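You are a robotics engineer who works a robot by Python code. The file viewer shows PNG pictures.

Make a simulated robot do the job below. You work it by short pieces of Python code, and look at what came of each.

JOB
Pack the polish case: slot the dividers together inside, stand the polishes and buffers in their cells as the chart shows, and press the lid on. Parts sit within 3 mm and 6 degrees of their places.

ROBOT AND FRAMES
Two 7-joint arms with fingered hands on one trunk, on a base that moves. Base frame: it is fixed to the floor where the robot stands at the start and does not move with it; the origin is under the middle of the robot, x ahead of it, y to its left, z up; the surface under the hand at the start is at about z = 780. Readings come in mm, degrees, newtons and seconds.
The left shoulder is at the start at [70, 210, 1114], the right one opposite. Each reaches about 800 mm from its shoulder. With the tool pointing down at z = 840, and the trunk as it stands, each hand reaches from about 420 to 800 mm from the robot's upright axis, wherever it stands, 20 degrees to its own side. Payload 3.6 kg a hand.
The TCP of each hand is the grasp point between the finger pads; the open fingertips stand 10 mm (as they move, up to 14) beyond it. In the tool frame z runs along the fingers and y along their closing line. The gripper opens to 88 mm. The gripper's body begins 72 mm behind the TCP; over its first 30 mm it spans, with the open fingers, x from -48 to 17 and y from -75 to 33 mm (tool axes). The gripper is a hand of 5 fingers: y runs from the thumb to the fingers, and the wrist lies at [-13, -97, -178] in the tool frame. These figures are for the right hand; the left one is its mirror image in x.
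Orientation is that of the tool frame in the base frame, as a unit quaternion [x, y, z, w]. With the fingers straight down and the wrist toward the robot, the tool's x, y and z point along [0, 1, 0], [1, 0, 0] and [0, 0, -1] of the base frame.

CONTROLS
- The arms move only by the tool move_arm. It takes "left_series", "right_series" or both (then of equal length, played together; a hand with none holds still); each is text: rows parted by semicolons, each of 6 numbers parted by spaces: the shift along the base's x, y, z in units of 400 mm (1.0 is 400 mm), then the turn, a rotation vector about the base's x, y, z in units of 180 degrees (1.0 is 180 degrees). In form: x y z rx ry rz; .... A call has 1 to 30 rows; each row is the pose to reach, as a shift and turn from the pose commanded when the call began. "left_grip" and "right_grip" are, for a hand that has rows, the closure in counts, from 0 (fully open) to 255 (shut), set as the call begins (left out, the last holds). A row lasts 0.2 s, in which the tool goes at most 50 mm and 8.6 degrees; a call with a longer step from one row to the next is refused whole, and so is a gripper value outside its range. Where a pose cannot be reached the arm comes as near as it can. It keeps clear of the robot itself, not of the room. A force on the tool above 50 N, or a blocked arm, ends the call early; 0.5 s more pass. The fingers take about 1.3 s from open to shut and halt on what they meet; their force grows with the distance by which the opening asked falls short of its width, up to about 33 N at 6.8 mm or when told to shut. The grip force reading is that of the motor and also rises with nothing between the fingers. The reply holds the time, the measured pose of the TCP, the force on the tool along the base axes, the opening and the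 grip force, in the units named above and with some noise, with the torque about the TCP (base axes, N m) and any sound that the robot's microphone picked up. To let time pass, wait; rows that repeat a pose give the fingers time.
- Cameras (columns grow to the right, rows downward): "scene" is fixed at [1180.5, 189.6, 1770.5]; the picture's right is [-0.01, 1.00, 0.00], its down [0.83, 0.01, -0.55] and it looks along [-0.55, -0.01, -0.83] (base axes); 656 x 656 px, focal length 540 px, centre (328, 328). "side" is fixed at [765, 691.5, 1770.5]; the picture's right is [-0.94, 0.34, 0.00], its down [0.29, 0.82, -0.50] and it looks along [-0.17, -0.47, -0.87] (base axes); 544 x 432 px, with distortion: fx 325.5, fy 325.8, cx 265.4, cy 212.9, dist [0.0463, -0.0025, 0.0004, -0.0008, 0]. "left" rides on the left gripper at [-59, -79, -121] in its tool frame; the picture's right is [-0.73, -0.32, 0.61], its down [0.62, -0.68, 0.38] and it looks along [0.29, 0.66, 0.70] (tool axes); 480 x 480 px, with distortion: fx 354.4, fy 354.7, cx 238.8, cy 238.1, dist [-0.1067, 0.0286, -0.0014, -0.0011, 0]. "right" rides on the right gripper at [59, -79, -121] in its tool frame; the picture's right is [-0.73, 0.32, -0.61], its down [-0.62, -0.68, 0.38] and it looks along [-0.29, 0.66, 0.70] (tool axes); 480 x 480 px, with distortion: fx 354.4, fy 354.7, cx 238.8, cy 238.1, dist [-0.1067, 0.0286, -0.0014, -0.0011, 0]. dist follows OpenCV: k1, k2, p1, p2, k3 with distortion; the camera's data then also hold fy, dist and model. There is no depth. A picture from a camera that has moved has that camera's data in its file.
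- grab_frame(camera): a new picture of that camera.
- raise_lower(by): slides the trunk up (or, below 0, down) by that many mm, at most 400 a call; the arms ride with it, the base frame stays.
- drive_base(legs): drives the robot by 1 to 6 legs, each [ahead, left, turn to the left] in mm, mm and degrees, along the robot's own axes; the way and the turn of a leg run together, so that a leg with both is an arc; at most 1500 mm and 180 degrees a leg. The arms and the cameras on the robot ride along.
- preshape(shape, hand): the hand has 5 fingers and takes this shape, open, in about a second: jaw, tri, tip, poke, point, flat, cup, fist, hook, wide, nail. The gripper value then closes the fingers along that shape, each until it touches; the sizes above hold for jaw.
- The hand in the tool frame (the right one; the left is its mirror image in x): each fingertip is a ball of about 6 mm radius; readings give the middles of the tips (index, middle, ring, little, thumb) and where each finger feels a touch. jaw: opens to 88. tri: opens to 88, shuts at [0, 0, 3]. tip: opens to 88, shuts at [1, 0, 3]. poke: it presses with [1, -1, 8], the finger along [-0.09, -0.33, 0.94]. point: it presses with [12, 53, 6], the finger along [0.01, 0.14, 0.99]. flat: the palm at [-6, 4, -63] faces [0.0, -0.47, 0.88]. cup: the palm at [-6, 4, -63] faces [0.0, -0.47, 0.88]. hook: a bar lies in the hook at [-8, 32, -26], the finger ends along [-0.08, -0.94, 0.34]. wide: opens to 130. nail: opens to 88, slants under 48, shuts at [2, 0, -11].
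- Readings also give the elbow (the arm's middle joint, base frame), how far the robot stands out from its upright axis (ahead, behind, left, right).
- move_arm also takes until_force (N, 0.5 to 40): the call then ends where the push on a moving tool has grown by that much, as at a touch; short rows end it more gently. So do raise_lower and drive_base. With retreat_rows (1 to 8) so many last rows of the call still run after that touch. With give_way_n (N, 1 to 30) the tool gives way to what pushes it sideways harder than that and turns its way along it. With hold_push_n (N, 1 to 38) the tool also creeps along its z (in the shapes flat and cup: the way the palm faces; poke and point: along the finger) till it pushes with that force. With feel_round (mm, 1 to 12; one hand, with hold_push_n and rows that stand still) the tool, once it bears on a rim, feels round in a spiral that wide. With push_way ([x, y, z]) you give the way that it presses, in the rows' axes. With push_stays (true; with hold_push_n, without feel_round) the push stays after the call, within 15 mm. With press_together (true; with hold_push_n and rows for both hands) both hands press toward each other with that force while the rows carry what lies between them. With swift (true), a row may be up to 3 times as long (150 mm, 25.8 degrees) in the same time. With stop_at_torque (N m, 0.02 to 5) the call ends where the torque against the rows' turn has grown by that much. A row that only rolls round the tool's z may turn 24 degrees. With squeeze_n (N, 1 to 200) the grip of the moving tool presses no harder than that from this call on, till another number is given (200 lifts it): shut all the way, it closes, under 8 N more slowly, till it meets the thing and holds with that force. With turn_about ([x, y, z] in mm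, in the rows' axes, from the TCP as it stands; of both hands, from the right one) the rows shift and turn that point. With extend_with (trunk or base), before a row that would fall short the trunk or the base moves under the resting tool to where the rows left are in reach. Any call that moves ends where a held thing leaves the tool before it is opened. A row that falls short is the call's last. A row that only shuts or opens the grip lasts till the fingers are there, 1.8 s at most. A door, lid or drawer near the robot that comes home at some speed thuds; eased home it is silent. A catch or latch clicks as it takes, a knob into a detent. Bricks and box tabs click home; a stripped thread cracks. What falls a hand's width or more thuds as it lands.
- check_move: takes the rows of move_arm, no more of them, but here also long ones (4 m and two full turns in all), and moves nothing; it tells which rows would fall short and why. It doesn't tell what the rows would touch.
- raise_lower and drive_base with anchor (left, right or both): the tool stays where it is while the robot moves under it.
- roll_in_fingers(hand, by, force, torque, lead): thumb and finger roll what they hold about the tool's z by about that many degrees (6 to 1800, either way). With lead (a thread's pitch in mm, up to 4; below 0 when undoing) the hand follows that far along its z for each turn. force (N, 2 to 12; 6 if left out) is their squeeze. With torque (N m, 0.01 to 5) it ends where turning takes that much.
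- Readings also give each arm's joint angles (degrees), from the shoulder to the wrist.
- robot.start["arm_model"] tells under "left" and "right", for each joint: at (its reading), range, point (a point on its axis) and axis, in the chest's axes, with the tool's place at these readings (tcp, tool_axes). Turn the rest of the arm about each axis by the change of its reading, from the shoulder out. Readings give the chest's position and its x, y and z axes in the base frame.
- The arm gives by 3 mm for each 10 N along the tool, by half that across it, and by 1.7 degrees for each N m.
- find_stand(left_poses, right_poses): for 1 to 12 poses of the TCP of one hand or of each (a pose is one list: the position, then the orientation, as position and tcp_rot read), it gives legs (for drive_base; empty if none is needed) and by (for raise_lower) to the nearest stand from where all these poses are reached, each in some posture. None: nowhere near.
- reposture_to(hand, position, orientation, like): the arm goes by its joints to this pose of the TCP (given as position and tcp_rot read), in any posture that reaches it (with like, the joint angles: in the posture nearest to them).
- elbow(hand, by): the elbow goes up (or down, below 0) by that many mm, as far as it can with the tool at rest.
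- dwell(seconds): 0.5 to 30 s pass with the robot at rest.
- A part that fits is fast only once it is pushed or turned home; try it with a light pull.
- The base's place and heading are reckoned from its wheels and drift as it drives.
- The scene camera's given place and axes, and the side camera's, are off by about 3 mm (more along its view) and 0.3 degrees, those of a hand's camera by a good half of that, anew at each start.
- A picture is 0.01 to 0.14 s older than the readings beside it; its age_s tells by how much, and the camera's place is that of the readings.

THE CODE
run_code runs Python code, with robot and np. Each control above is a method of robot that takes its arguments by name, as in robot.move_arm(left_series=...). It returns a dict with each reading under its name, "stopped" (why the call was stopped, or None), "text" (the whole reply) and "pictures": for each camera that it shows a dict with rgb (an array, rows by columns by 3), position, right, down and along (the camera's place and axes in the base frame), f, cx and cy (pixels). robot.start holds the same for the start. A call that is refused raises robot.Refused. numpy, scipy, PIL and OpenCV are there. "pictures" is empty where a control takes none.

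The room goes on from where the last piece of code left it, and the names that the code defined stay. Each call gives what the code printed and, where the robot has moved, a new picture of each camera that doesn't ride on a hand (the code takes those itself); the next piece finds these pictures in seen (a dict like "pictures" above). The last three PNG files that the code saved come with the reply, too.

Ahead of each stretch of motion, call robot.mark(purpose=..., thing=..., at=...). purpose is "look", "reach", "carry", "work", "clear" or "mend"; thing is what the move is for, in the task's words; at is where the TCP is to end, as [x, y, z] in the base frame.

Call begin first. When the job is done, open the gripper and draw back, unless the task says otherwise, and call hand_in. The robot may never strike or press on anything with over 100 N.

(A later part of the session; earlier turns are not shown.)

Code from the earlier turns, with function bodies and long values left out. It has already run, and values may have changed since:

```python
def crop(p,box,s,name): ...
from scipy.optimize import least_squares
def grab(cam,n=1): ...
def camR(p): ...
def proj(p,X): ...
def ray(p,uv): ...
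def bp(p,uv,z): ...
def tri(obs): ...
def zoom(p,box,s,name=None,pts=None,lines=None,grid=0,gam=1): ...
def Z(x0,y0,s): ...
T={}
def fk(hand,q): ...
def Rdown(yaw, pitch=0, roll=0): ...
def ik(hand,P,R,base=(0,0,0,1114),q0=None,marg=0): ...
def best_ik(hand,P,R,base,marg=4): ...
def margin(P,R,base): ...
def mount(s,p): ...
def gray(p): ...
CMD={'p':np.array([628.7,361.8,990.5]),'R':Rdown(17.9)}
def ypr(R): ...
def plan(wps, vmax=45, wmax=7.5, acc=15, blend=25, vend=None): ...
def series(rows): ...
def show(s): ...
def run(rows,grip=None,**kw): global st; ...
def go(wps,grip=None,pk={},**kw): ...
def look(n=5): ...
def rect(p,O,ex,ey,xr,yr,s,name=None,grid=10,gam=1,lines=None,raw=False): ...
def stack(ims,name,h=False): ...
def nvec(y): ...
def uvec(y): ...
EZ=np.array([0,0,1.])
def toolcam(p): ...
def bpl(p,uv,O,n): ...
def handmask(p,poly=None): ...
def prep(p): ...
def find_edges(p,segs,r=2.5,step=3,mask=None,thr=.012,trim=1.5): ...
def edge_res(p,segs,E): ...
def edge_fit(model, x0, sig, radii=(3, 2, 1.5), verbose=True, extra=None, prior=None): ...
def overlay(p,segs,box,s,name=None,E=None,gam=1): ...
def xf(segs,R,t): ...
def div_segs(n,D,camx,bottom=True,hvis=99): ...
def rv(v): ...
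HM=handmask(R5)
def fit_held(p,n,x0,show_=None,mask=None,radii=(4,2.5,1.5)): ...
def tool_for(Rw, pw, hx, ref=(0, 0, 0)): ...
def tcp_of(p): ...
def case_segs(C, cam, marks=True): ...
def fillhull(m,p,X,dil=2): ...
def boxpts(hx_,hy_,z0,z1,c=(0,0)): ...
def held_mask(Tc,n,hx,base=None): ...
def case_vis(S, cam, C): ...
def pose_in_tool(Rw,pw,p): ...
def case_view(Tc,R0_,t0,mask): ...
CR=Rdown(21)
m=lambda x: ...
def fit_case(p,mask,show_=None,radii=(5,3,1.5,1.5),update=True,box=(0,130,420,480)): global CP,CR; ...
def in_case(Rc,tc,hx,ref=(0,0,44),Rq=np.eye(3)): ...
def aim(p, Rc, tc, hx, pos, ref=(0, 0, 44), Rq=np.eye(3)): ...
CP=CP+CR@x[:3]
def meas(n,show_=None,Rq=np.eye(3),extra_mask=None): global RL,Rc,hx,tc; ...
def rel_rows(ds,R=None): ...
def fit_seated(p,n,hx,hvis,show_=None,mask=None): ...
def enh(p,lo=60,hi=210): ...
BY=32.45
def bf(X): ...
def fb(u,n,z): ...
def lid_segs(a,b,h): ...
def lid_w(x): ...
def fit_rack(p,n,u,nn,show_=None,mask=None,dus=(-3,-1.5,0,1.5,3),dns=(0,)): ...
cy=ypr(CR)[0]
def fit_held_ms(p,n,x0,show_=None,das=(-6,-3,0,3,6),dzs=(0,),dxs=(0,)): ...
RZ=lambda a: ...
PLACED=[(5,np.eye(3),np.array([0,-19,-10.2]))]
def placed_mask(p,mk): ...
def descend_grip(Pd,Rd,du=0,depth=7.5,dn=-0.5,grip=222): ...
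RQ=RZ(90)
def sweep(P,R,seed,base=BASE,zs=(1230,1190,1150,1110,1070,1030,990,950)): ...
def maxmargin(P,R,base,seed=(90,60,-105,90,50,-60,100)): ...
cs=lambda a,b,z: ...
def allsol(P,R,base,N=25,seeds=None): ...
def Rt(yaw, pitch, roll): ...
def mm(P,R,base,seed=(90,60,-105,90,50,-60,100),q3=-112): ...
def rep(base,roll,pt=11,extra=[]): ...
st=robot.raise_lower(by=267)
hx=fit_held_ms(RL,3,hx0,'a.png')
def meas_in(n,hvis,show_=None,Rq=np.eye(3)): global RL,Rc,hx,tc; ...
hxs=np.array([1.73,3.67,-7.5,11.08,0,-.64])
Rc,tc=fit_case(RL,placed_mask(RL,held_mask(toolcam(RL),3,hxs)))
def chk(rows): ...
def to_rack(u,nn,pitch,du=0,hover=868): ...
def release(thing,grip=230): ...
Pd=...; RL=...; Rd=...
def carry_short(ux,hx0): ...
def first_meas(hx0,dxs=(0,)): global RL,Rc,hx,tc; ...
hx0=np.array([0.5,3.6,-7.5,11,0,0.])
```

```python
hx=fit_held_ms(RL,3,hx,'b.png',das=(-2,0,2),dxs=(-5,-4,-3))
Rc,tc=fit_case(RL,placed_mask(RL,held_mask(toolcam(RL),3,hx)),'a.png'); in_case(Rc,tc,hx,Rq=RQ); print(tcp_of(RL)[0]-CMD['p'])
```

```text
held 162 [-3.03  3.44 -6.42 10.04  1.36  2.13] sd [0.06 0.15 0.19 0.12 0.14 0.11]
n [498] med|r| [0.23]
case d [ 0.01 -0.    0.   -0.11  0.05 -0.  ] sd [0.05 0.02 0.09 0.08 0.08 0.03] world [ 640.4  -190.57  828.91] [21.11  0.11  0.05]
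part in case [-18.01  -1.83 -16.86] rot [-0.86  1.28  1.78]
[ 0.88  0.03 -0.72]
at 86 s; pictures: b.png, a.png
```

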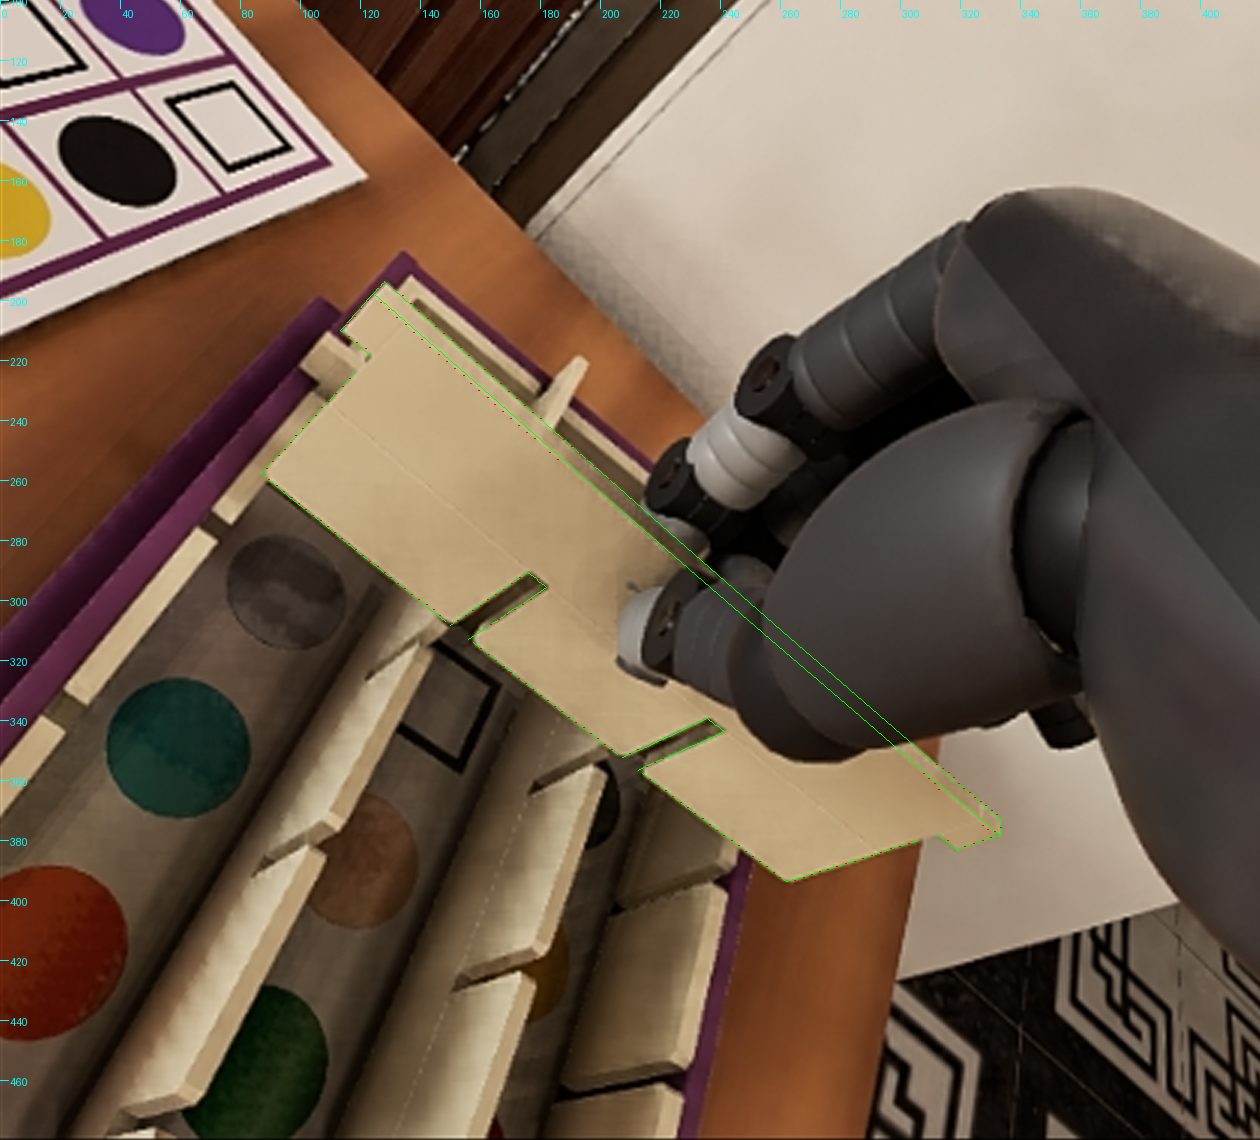

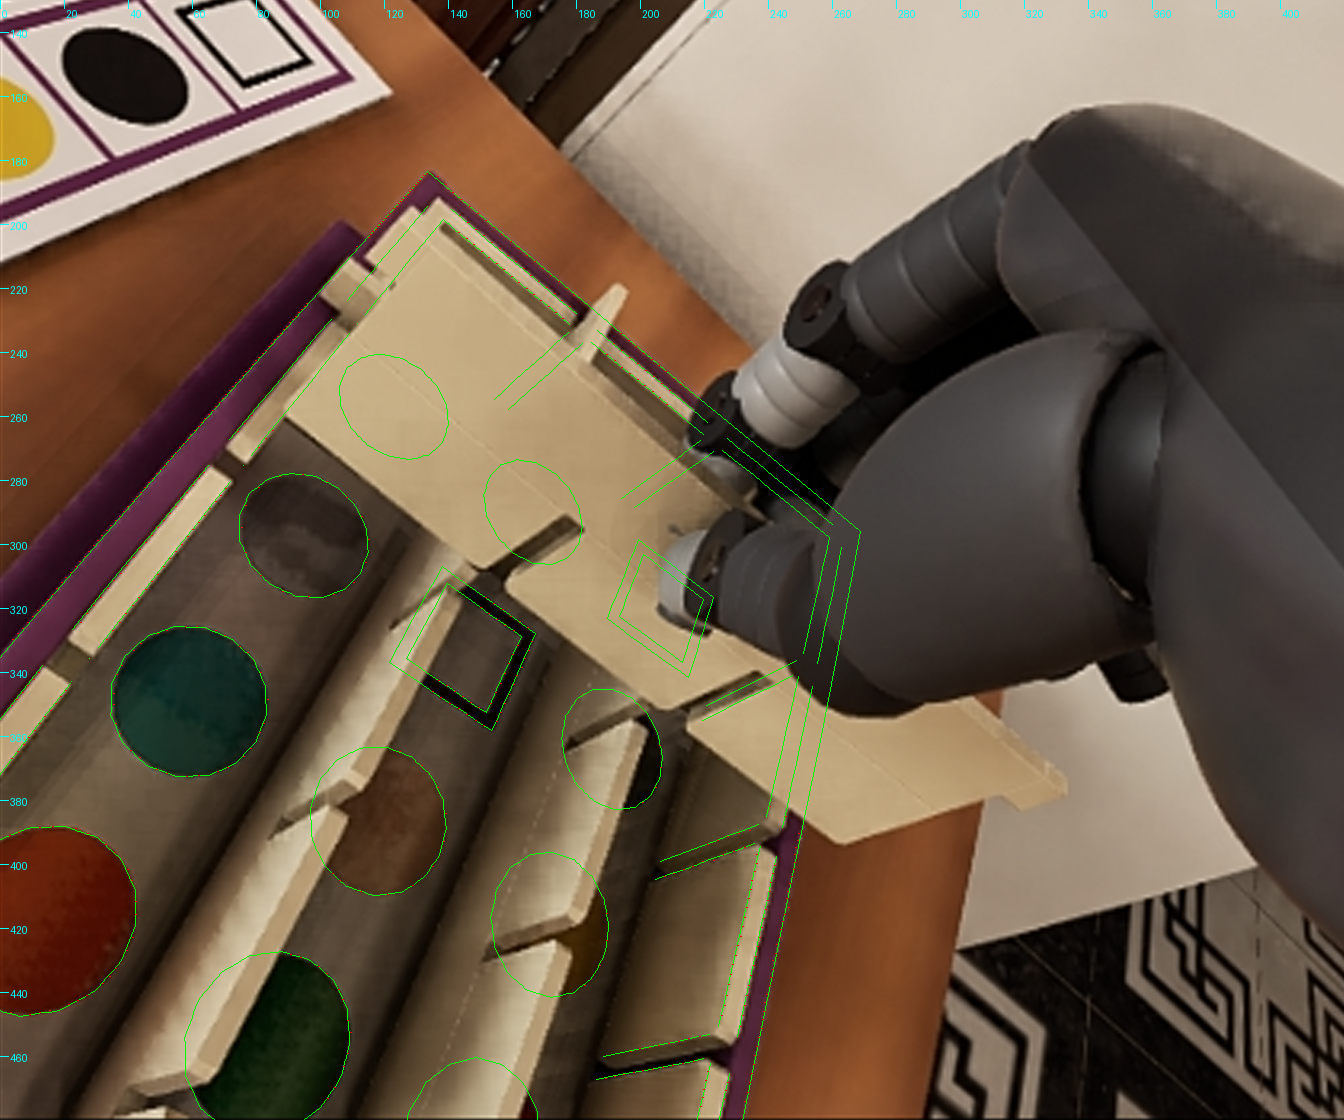

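```python
run([aim(RL,Rc,tc,hx,(-19,0,z),Rq=RQ) for z in (-15.5,-13.5,-12.3)])
meas(3,None,Rq=RQ,extra_mask=placed_mask)
```

```text
t 87.1 stop None | pos [647.2, -204.3, 877.0] cmd [ 648.01 -205.2   878.92] ypr [-66.93  10.12  -1.48] cmd [-67.05  10.12  -1.28] 
   F [0.8, -0.2, 0.0] M [0.0, 0.01, -0.01] w 0.1 gf 33.3 q [29.3, 60.5, -72.6, 77.5, 20.3, -73.5, 129.5]
    {'right_touch': [[6.9, 2.5, 2.0], [-7.8, 1.6, 2.7], None, None, [0.2, -1.1, 2.6]], "right joints allow a turn about the tool's z of": [80.0, -170.0]}
n [201] med|r| [0.11]
held [-3.07  3.4  -6.35  9.96  1.4   2.12] sd [0.06 0.16 0.2  0.12 0.14 0.11]
n [493] med|r| [0.23]
case d [ 1.01 -1.28 -0.35 -0.17  0.03  0.01] sd [0.05 0.02 0.1  0.08 0.08 0.03] world [ 638.84 -190.09  829.25] [21.1   0.17  0.03]
part in case [-19.28  -0.18 -12.24] rot [-0.13  0.05  0.11]
tcp [-0.81  0.23 -0.36]
at 87 s; pictures: scene, side
```

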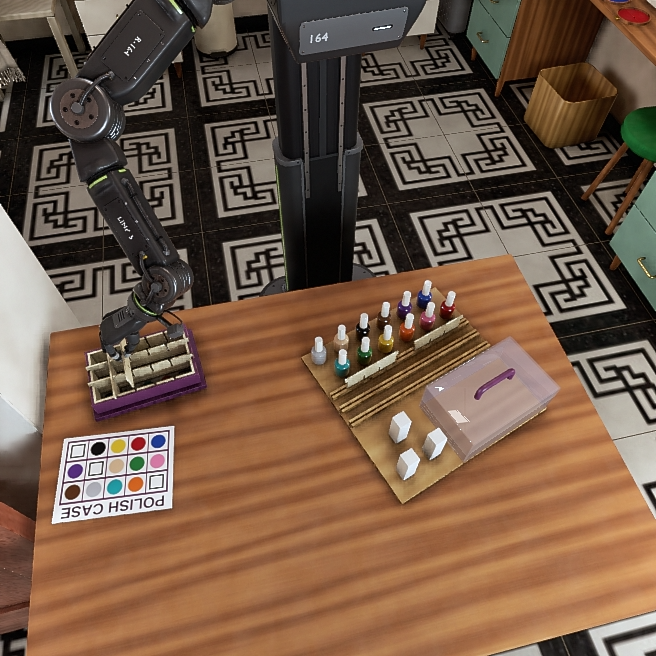

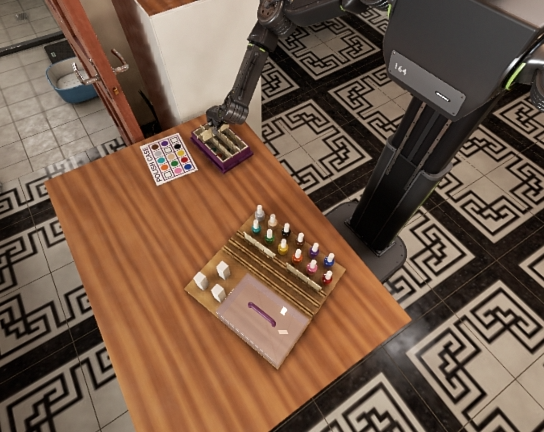

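```python
def insert_short(ux,zs=(-10,-7,-4,-1.5,0.5,3,7,11,15,20,25,29,32,34,35.5,37,38.5),show_='a.png'):
    global RL,Rc,tc
    robot.mark(purpose="work",thing="short divider",at=list(aim(RL,Rc,tc,hx,(ux,0,33.7),Rq=RQ)[0]))
    run([aim(RL,Rc,tc,hx,(ux,0,z),Rq=RQ) for z in zs],until_force=4.5)
    RL=look(); Rc,tc=fit_case(RL,placed_mask(RL,held_mask(toolcam(RL),3,hx))); in_case(Rc,tc,hx,Rq=RQ)
    zoom(RL,(0,100,420,480),3,show_)
insert_short(-18.9)
```

```text
t 91.1 stop stopped in row 17 (right hand): the force on the tool changed by as much as was asked; the commanded pose now lies on the row's line, as far along as the tool got | pos [647.8, -203.7, 832.6] cmd [ 647.8 -203.7  832.6] ypr [-67.05  10.13  -1.47] cmd [-67.05  10.13  -1.47] 
   F [-1.7, 0.0, 1.8] M [0.02, 0.02, 0.0] w 0.1 gf 32.9 q [27.8, 52.7, -72.7, 64.7, 17.6, -67.5, 129.9]
    {'right_touch': [[7.0, 3.6, 1.8], [-6.9, 2.6, 3.2], None, None, [0.2, -0.8, 1.2]], "right joints allow a turn about the tool's z of": [60.0, -140.0], 'stopped in row 17 (right hand)': "the force on the tool changed by as much as was asked; the commanded pose now lies on the row's line, as far along as the tool got"}
n [539] med|r| [0.31]
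case d [ 0.05 -0.68 -0.95 -0.22  0.11  0.05] sd [0.03 0.02 0.07 0.06 0.07 0.02] world [ 638.19 -190.29  830.2 ] [21.04  0.22  0.11]
part in case [-18.68   0.65  33.88] rot [-0.33 -0.07  0.17]
at 91 s; pictures: scene, side, a.png
```

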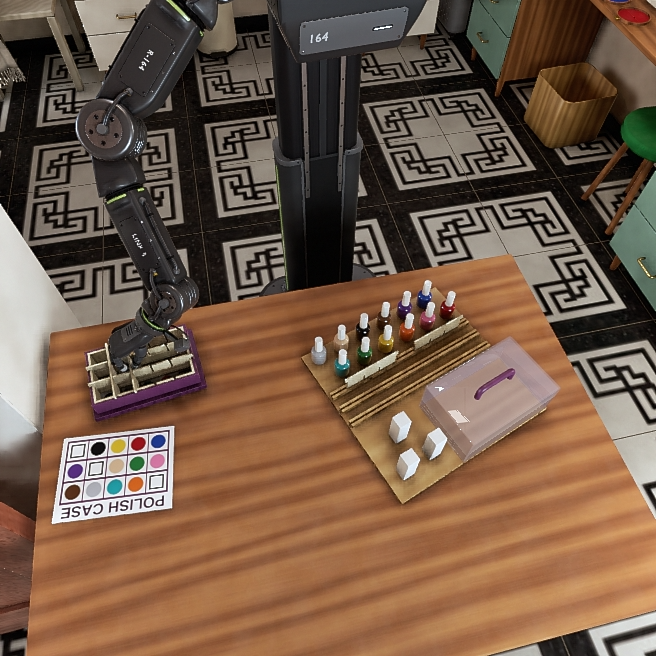

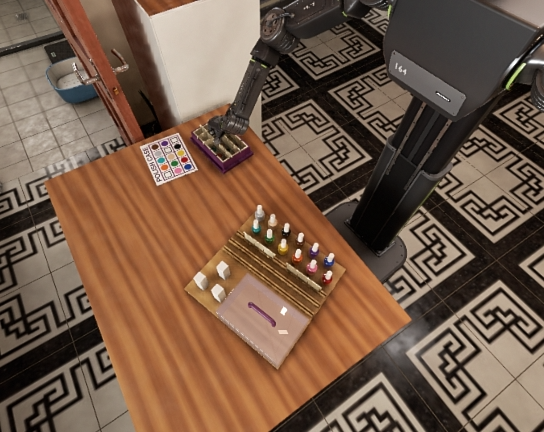

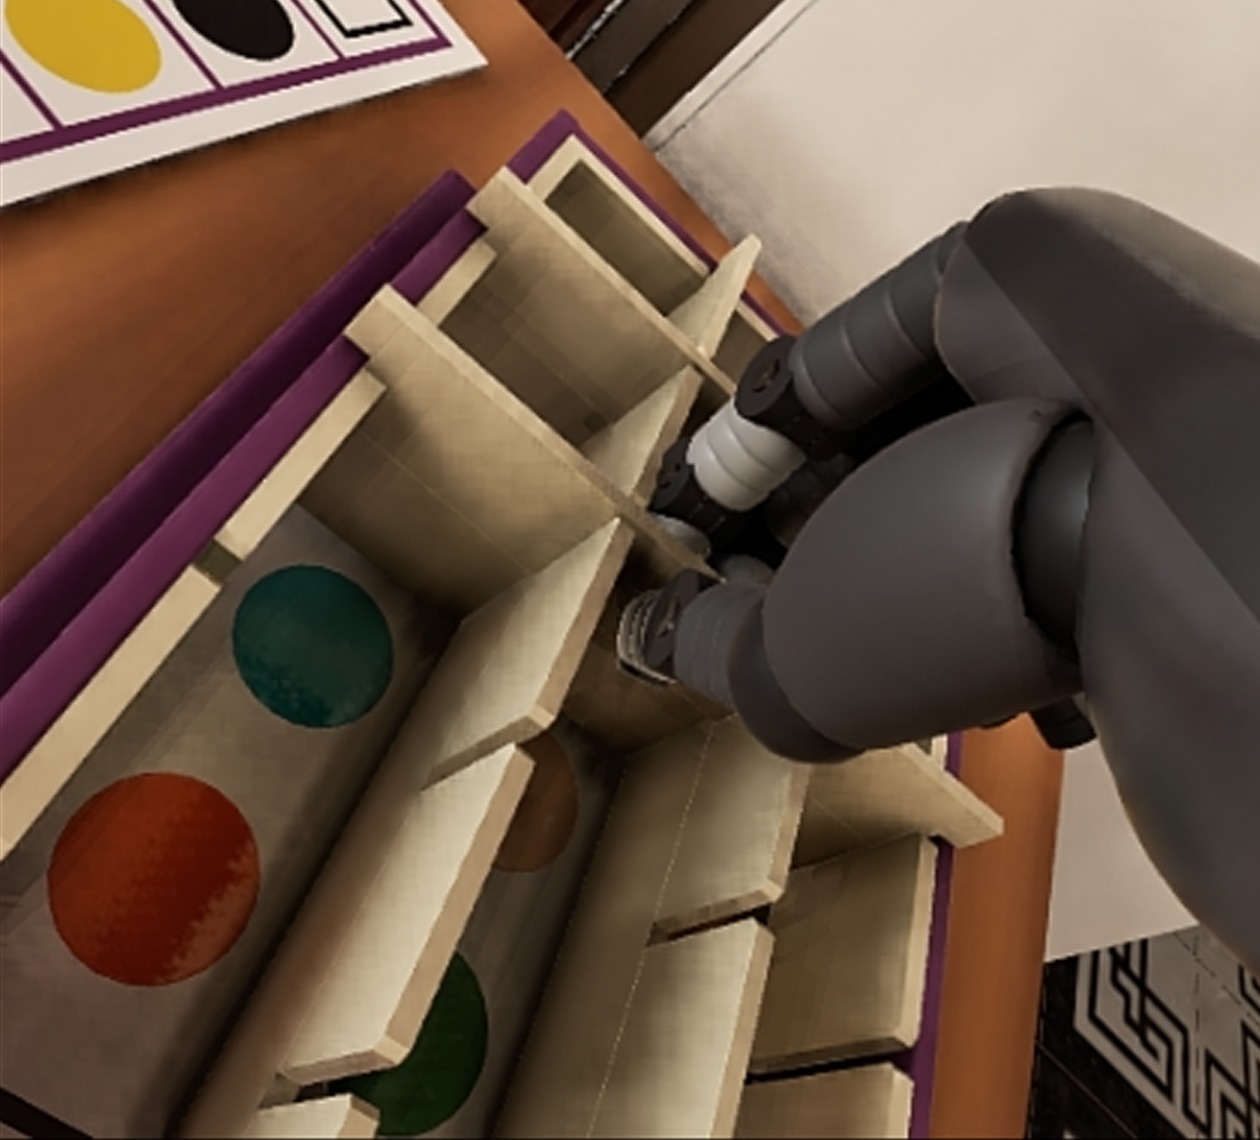

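```python
PLACED.append((3,RQ,np.array([-19,0,-10.2])))
release("short divider")
if to_rack(162.5,-36,0,du=36,hover=880):
    RL=look()
    Pd,Rd=fit_rack(RL,3,162.5,-36,'a.png',dns=(-1.5,1.5))
    print(bf(Pd),bf(tcp_of(RL)[0]),st['right_fingertips'])
```

```text
t 92.6 stop None | pos [647.9, -203.9, 831.5] cmd [ 647.8 -203.7  832.6] ypr [-66.93  10.12  -1.48] cmd [-67.05  10.13  -1.47] 
   F [-0.1, -0.8, -0.1] M [0.01, -0.02, 0.02] w 11.8 gf 0.1 q [27.7, 52.7, -72.7, 64.7, 17.5, -67.6, 130.0]
    {'right_mean force': [-0.45, -0.26, 1.16], "right joints allow a turn about the tool's z of": [60.0, -140.0]}
t 97.9 stop None | pos [529.2, 452.6, 879.6] cmd [529.01 451.79 880.  ] ypr [32.36 -0.32  0.35] cmd [32.45 -0.   -0.  ] 
   F [0.3, 0.5, -0.2] M [-0.02, 0.02, 0.01] w 8.7 gf 0.1 q [45.0, -2.8, -91.2, 61.7, 10.8, -55.7, 74.9]
    {"right joints allow a turn about the tool's z of": [30.0, -40.0]}
rack 149 [ 0.26  0.22 -0.51 -0.13 -0.06 -0.04] sd [0.2  0.22 0.46 0.41 0.25 0.12] tcp-cmd [-0.24  0.92  0.49]
[162.76 -35.78 833.51] [199.41 -35.7  880.49] [[8.0, 9.1, 3.7], [-7.0, 10.5, 3.1], [-21.1, -6.5, -47.0], [-30.2, -7.0, -52.1], [-0.4, -11.9, 4.0]]
at 98 s; pictures: scene, side, a.png
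```

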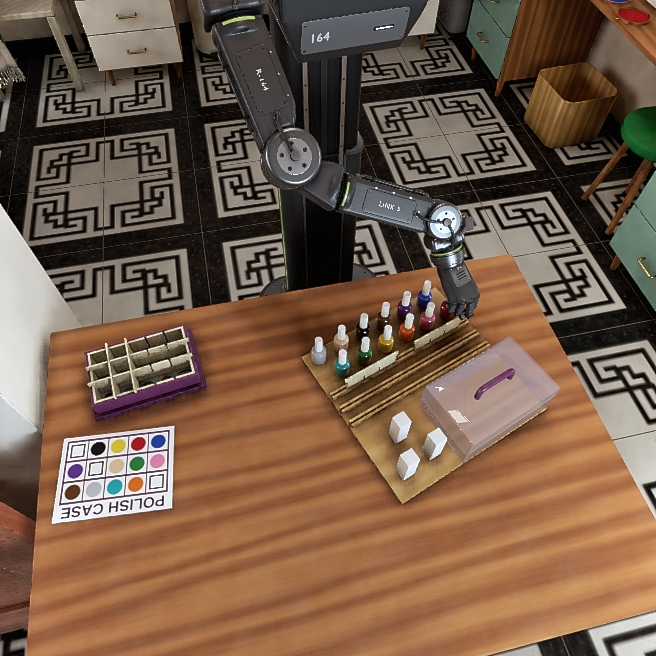

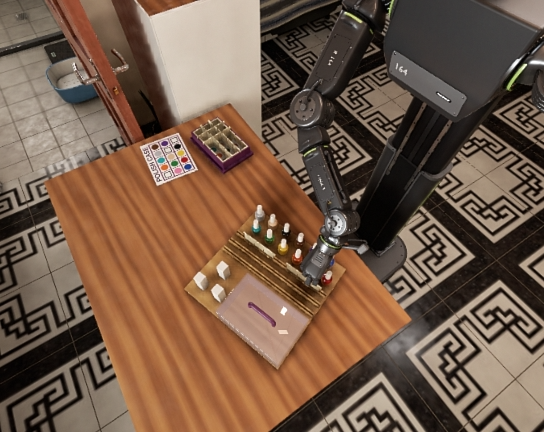

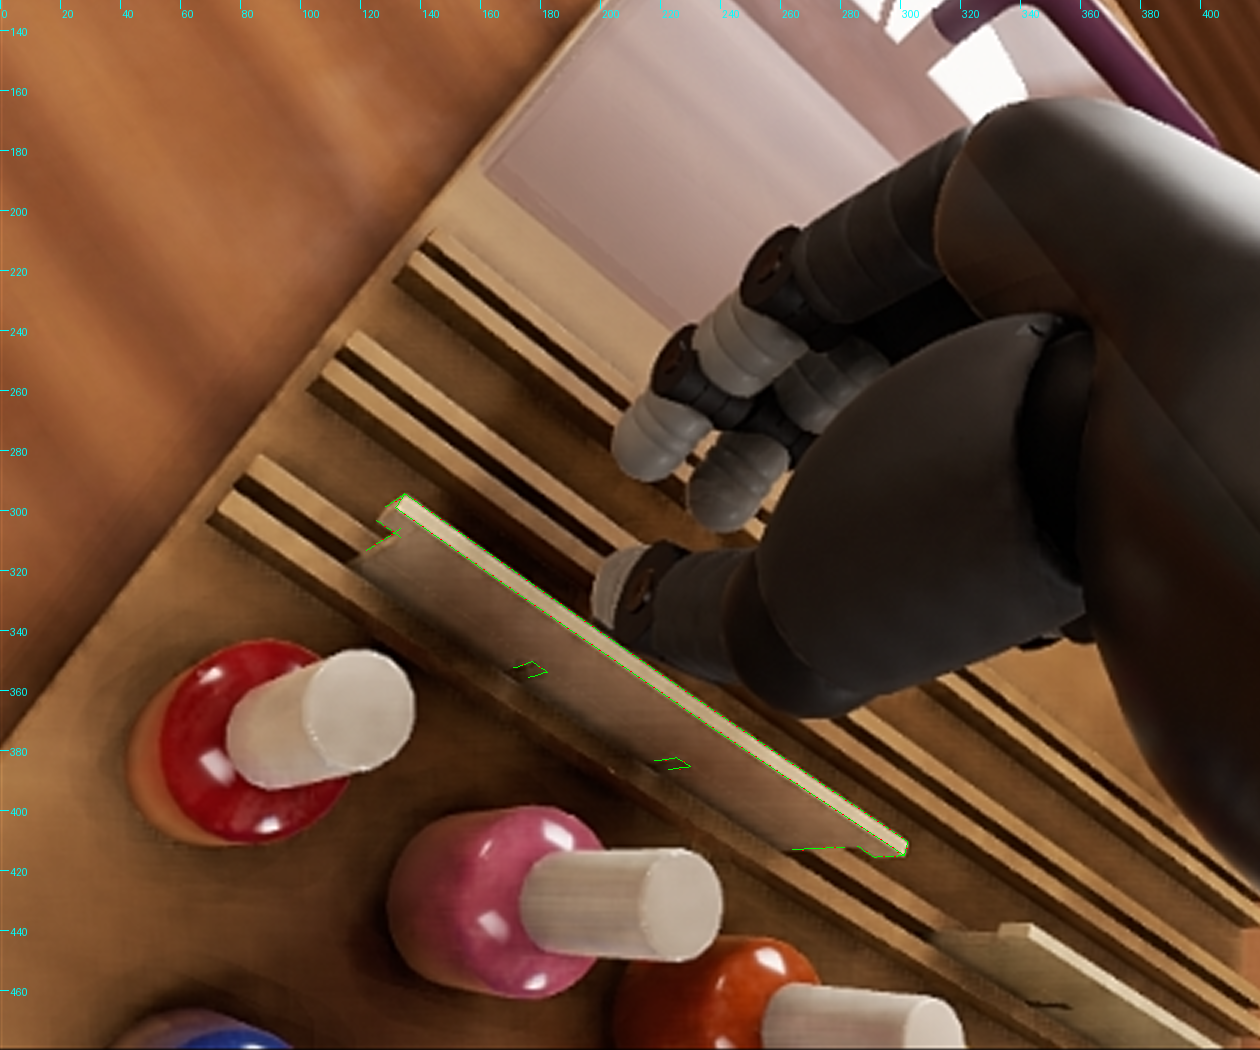

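```python
RB1=RL
print('red',bf(bp(RL,(119.5,366),865)),bf(T['red']),'pink',bf(bp(RL,(226.5,431.5),865)),bf(T['pink']))
SB=grab('scene',4)
descend_grip(Pd,Rd,du=36,depth=7,dn=0.5,grip=226)
RG=look(3); print(bf(tcp_of(RG)[0]))
zoom(RG,(0,100,420,480),3,'a.png')
```

```text
red [222.54 -76.84 865.  ] [220.49 -77.19 860.53] pink [167.89 -76.89 865.  ] [165.   -77.4  860.74]
t 99.5 stop None | pos [529.6, 450.8, 823.7] cmd [529.72 451.46 825.98] ypr [32.36 -0.32  0.35] cmd [32.45 -0.   -0.  ] 
   F [-0.5, 0.0, 0.1] M [0.0, 0.01, 0.02] w 8.7 gf 0.1 q [40.6, -9.4, -91.7, 43.2, 6.8, -43.7, 75.9]
    {"right joints allow a turn about the tool's z of": [10.0, -30.0]}
[197.33 -36.52 826.17]
at 100 s; pictures: scene, side, a.png
```

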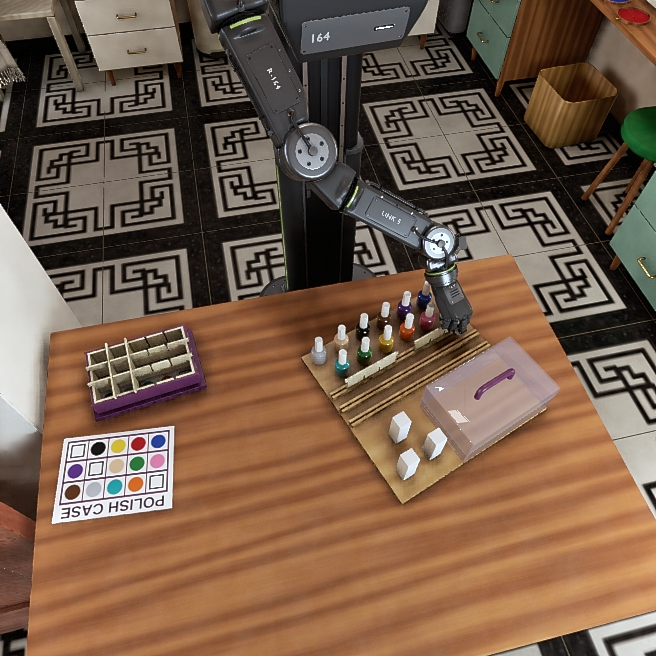

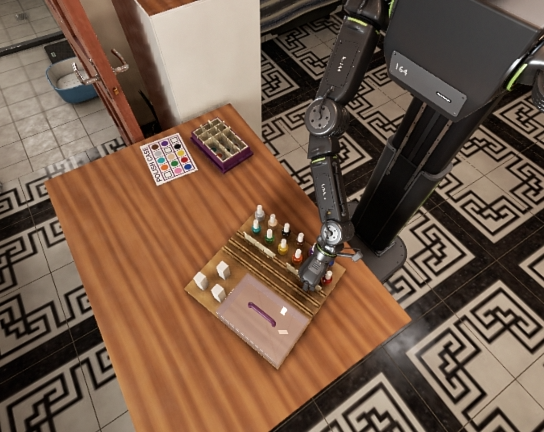

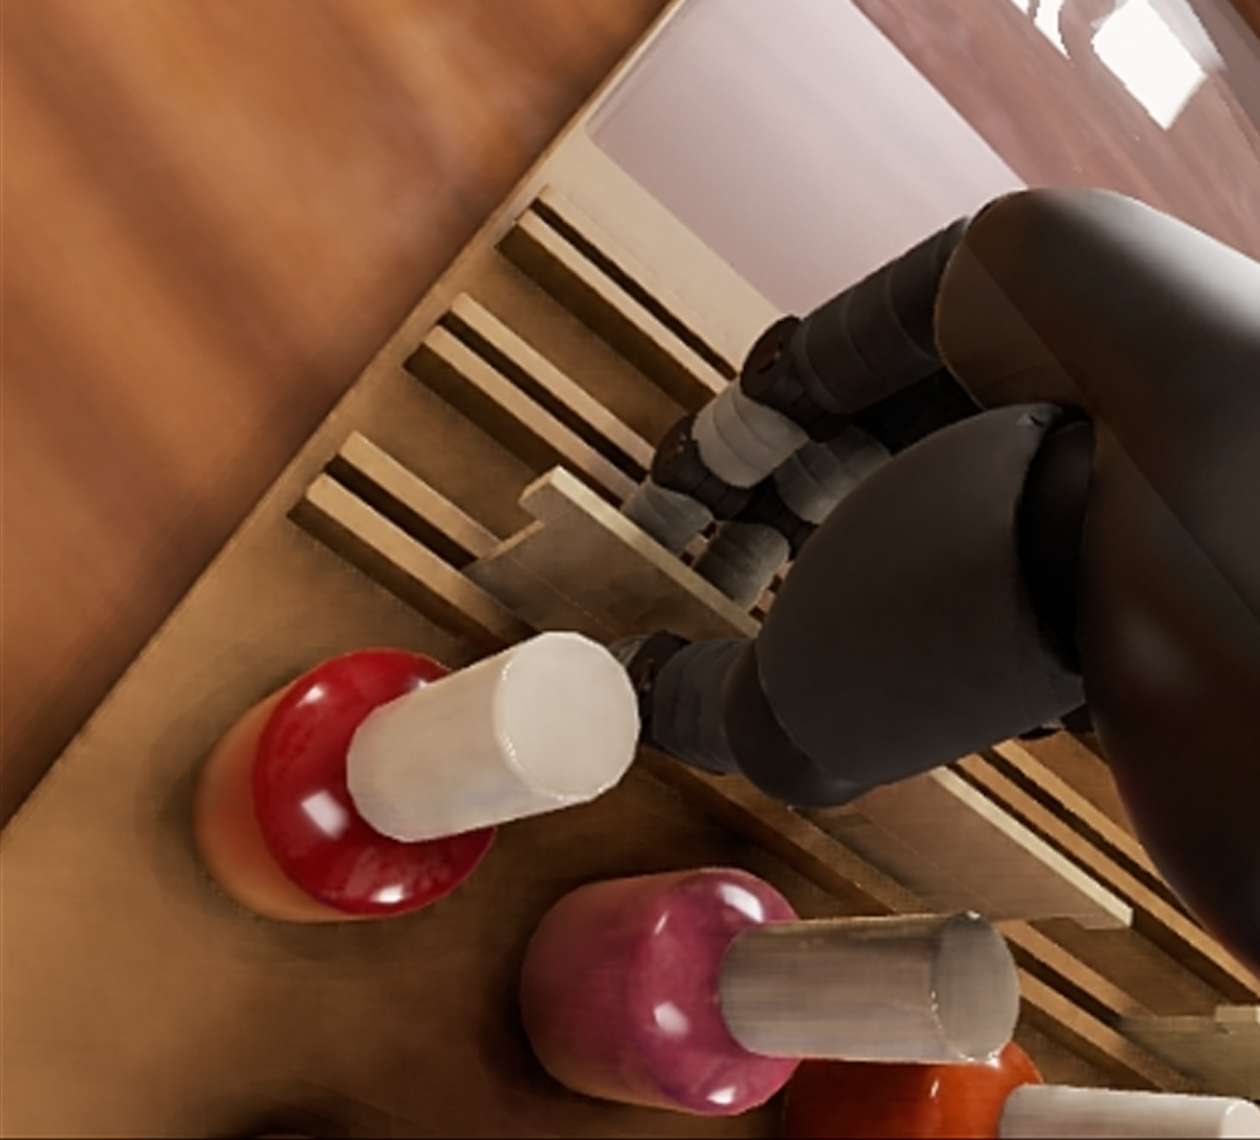

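```python
RB2=RG
run([(CMD['p'],CMD['R'])],grip=255); print(st['right_fingertips'],st['right_touch'])
hx0=np.array([-35,3,-7.2,8.5,0,0.])
def first_meas(hx0):
    global RL,hx,Rc,tc
    RL=look(); hx=fit_held_ms(RL,3,hx0,None,das=(-3,0,3),dxs=(-3,0,3)); hx=fit_held_ms(RL,3,hx,'b.png',das=(-1.5,0,1.5),dxs=(-3,0,3))
    Rc,tc=fit_case(RL,placed_mask(RL,held_mask(toolcam(RL),3,hx))); in_case(Rc,tc,hx,Rq=RQ)
if carry_short(19,hx0): first_meas(hx0)
```

```text
t 100.6 stop None | pos [530.0, 451.0, 823.7] cmd [529.72 451.46 825.98] ypr [32.36 -0.32  0.35] cmd [32.45 -0.   -0.  ] 
   F [0.9, 0.2, -0.6] M [0.02, -0.07, -0.02] w 0.0 gf 33.0 q [40.6, -9.4, -91.7, 43.2, 6.7, -43.6, 76.0]
    {'right_mean force': [0.32, 0.17, -0.02], 'right_touch': [[6.6, 1.2, 5.1], [-7.2, 0.9, 1.3], None, None, [-0.4, -2.5, 2.6]], "right joints allow a turn about the tool's z of": [10.0, -30.0]}
[[7.3, 4.0, 4.3], [-6.6, 3.7, 2.0], [-21.2, -4.7, -49.6], [-29.7, -6.5, -54.0], [-0.2, -5.5, 2.1]] [[6.6, 1.2, 5.1], [-7.2, 0.9, 1.3], None, None, [-0.4, -2.5, 2.6]]
t 106.3 stop None | pos [660.4, -158.0, 883.6] cmd [ 663.35 -158.21  884.64] ypr [-68.6    8.35  -0.29] cmd [-68.96   8.5   -0.  ] 
   F [0.1, 0.3, 0.6] M [0.0, -0.01, -0.02] w 0.0 gf 32.7 q [36.9, 57.0, -79.3, 78.1, 24.2, -77.3, 132.6]
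    {'right_touch': [[6.5, 1.4, 3.0], [-7.9, 2.6, 2.7], None, None, [-1.0, -2.1, 2.5]], "right joints allow a turn about the tool's z of": [80.0, -180.0]}
held 74 [-27.25  -6.91 -22.83   1.     4.47  -6.14] sd [0.19 0.37 0.51 0.19 0.29 0.16]
held 121 [-22.38  -6.78 -23.86   2.09  -0.38  -4.01] sd [0.14 0.29 0.42 0.14 0.26 0.16]
n [441] med|r| [0.2]
case d [-0.5   1.4   1.77 -0.03 -0.    0.03] sd [0.05 0.04 0.11 0.09 0.08 0.02] world [ 639.68 -190.25  828.43] [21.01  0.03 -0.  ]
part in case [ 27.16   8.6  -33.4 ] rot [-6.37 -0.87 -4.5 ]
at 106 s; pictures: scene, side, b.png
```

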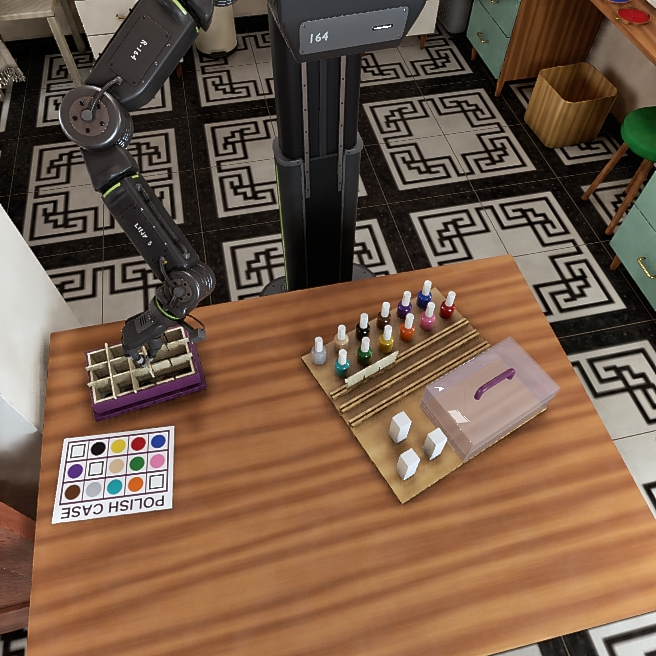

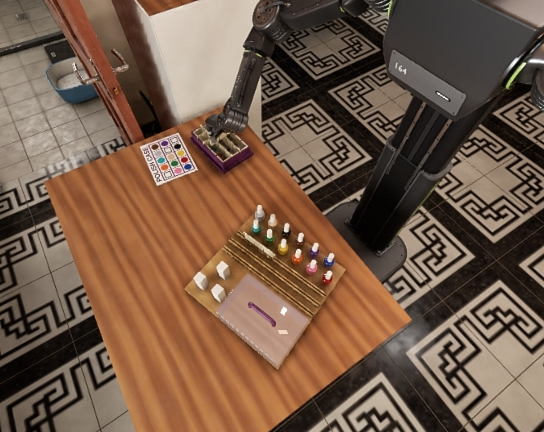

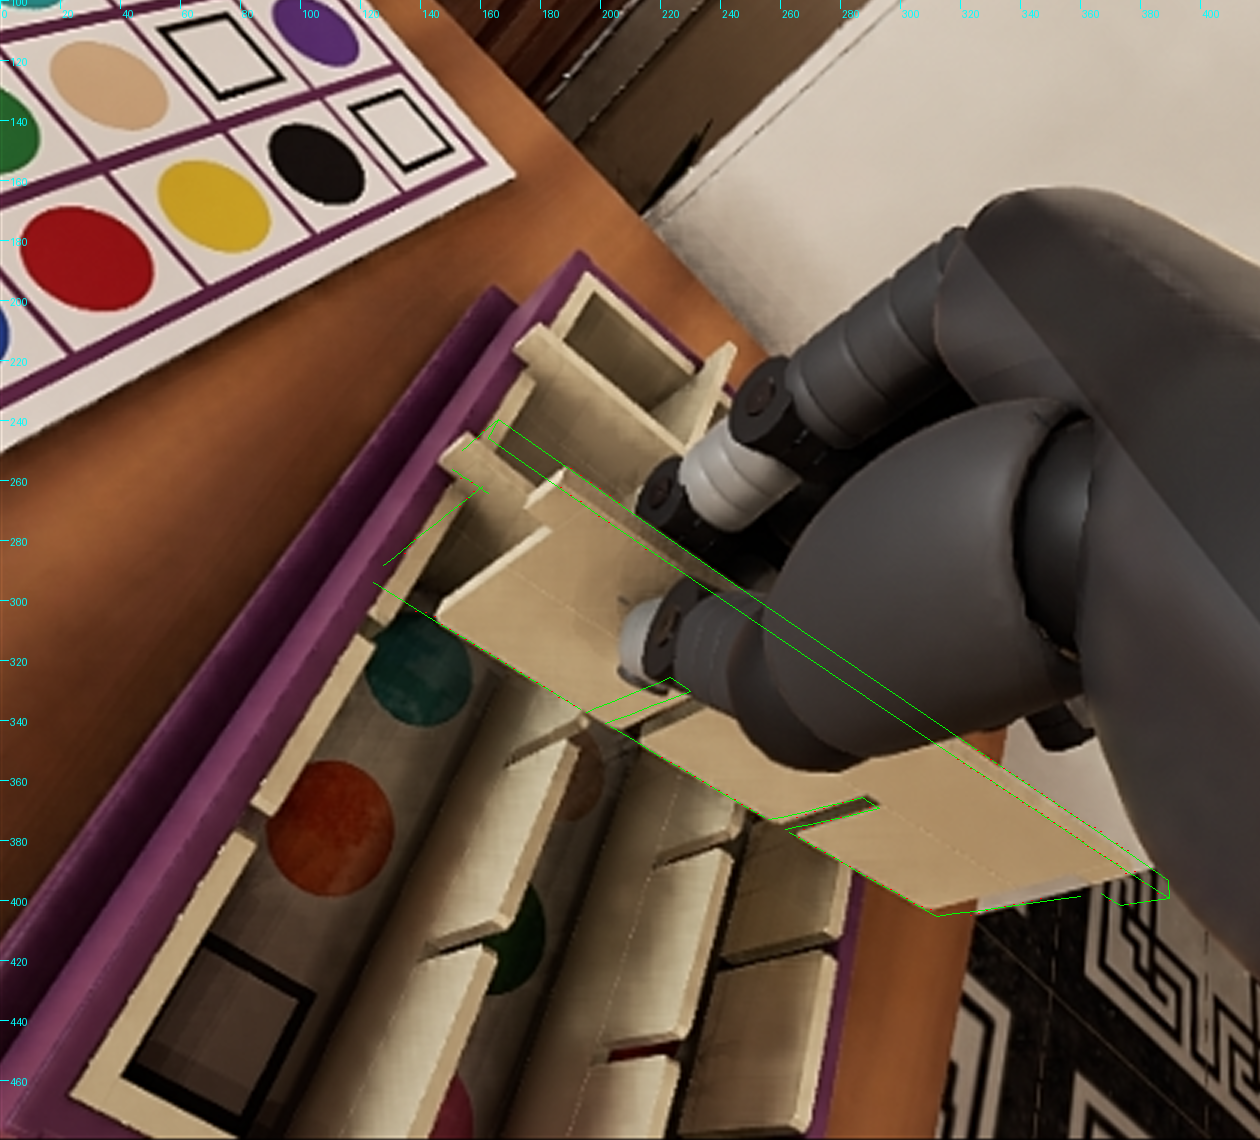

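```python
z3=Z(0,100,3)
def seed_pts(p,pp,x0):
    Tc=toolcam(p)
    s=least_squares(lambda x:np.r_[np.concatenate([proj(Tc,rv(x[3:])@np.array(X)+x[:3])-uv for X,uv in pp]),(x-x0)*.1],x0);print(s.x,s.fun[:-6]); return s.x
pp=[((63.8,1.5,0),z3(565,466)),((63.8,-1.5,8.9),z3(527,508)),((58.7,-1.5,44),z3(440,623)),((-17.1,-1.5,22),z3(863,797)),((-20.9,-1.5,22),z3(879,806)),((-58.7,-1.5,44),z3(935,916))]
hx=seed_pts(RL,pp,hx0)
HM0=HM.copy()
hx=fit_held(RL,3,hx,'b.png',radii=(2.5,1.5,1.2))
Rc,tc=fit_case(RL,placed_mask(RL,held_mask(toolcam(RL),3,hx))); in_case(Rc,tc,hx,Rq=RQ)
```

```text
[-37.27   7.67  -4.88   8.96  -1.71  -2.9 ] [ 0.05 -0.22 -0.58  0.51  0.33 -0.17  0.65 -0.39  0.38 -0.22 -0.84  0.51]
n [151] med|r| [0.13]
held [-35.69   4.9   -8.25   7.2    0.54  -4.49] sd [0.12 0.24 0.35 0.14 0.19 0.12]
n [431] med|r| [0.2]
case d [ 0.02  0.   -0.02 -0.06  0.01  0.01] sd [0.05 0.05 0.11 0.08 0.08 0.02] world [ 639.67 -190.23  828.45] [21.    0.06  0.01]
part in case [ 17.12  -4.14 -19.44] rot [-1.26 -0.05 -5.05]
at 106 s; pictures: b.png
```

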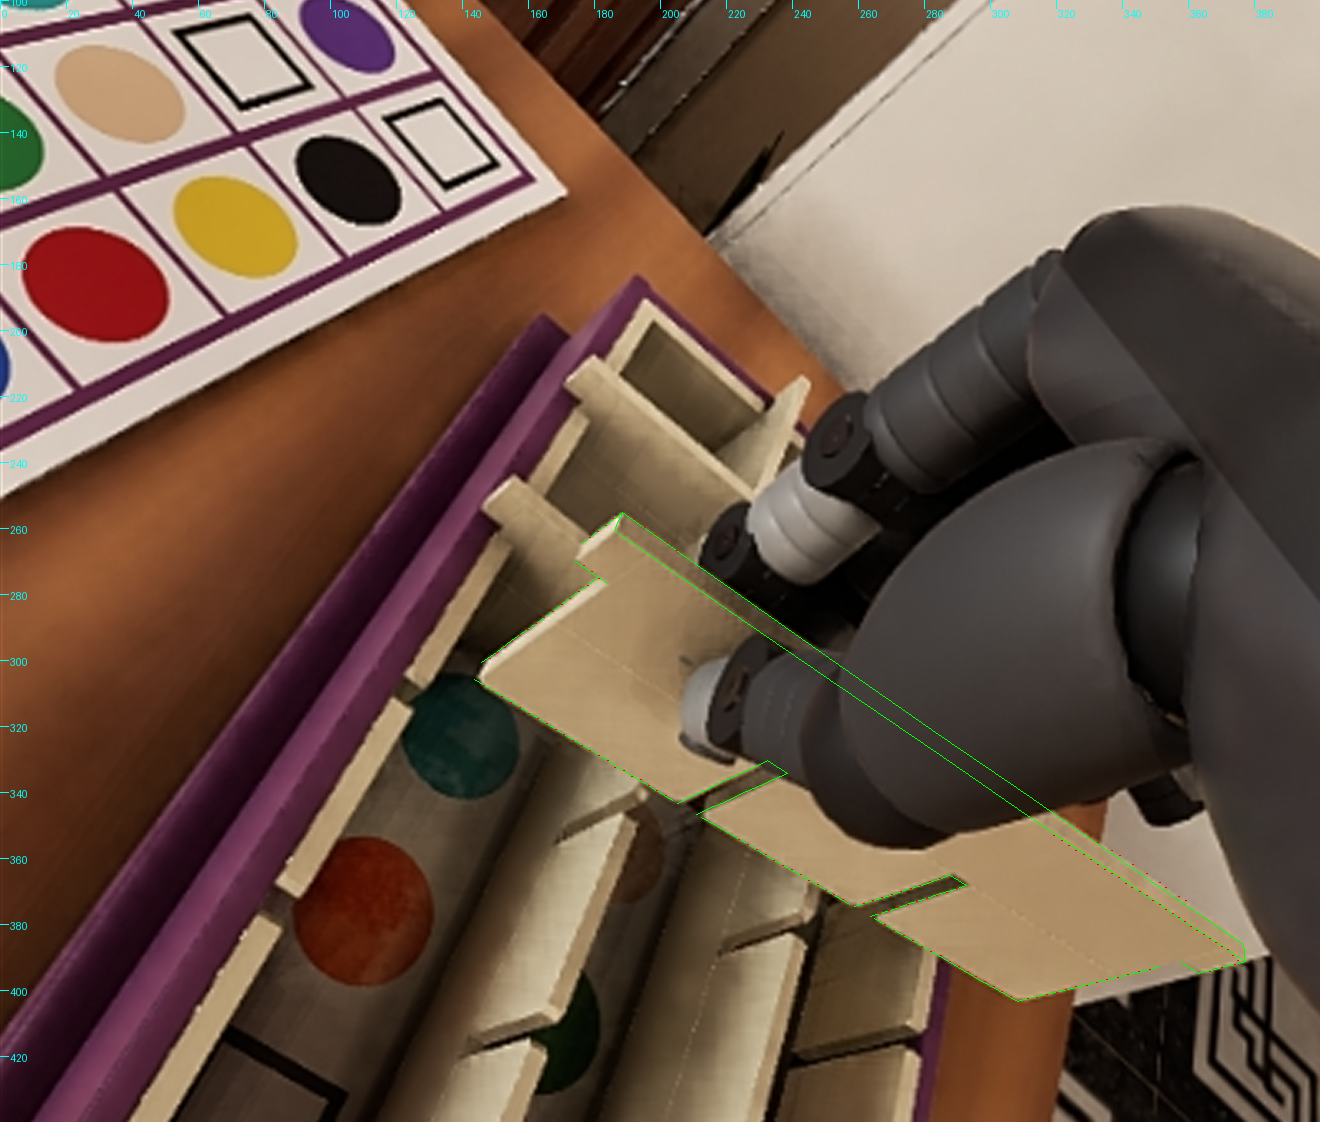

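```python
rows=plan([aim(RL,Rc,tc,hx,(19,0,-13),Rq=RQ)],vmax=8,wmax=2.5,acc=4); print(len(rows),ypr(rows[-1][1]))
if chk(rows):
    run(rows)
    meas(3,'a.png',Rq=RQ,extra_mask=placed_mask)
```

```text
4 [-74.01   7.23  -0.01]
t 107.4 stop None | pos [667.9, -159.3, 877.4] cmd [ 668.17 -158.55  878.3 ] ypr [-73.65   7.09   0.14] cmd [-74.01   7.23  -0.01] 
   F [-0.4, 0.3, 0.2] M [-0.01, 0.04, -0.02] w 0.0 gf 32.4 q [38.9, 54.8, -80.1, 73.4, 28.5, -77.1, 133.7]
    {'right_touch': [[7.1, 1.6, 3.2], [-7.4, 2.3, 3.0], None, None, [-1.1, -2.5, 2.3]], "right joints allow a turn about the tool's z of": [70.0, -170.0]}
n [159] med|r| [0.08]
held [-35.66   5.1   -8.27   7.46   0.44  -4.56] sd [0.11 0.22 0.32 0.14 0.18 0.11]
n [364] med|r| [0.13]
case d [ 1.57 -1.11 -0.16 -0.15  0.16  0.03] sd [0.07 0.07 0.12 0.09 0.12 0.04] world [ 638.07 -189.17  828.61] [20.97  0.15  0.16]
part in case [ 18.55   1.88 -13.14] rot [ 0.29  0.25 -0.  ]
tcp [-2.06  0.86 -1.19]
at 107 s; pictures: scene, side, a.png
```

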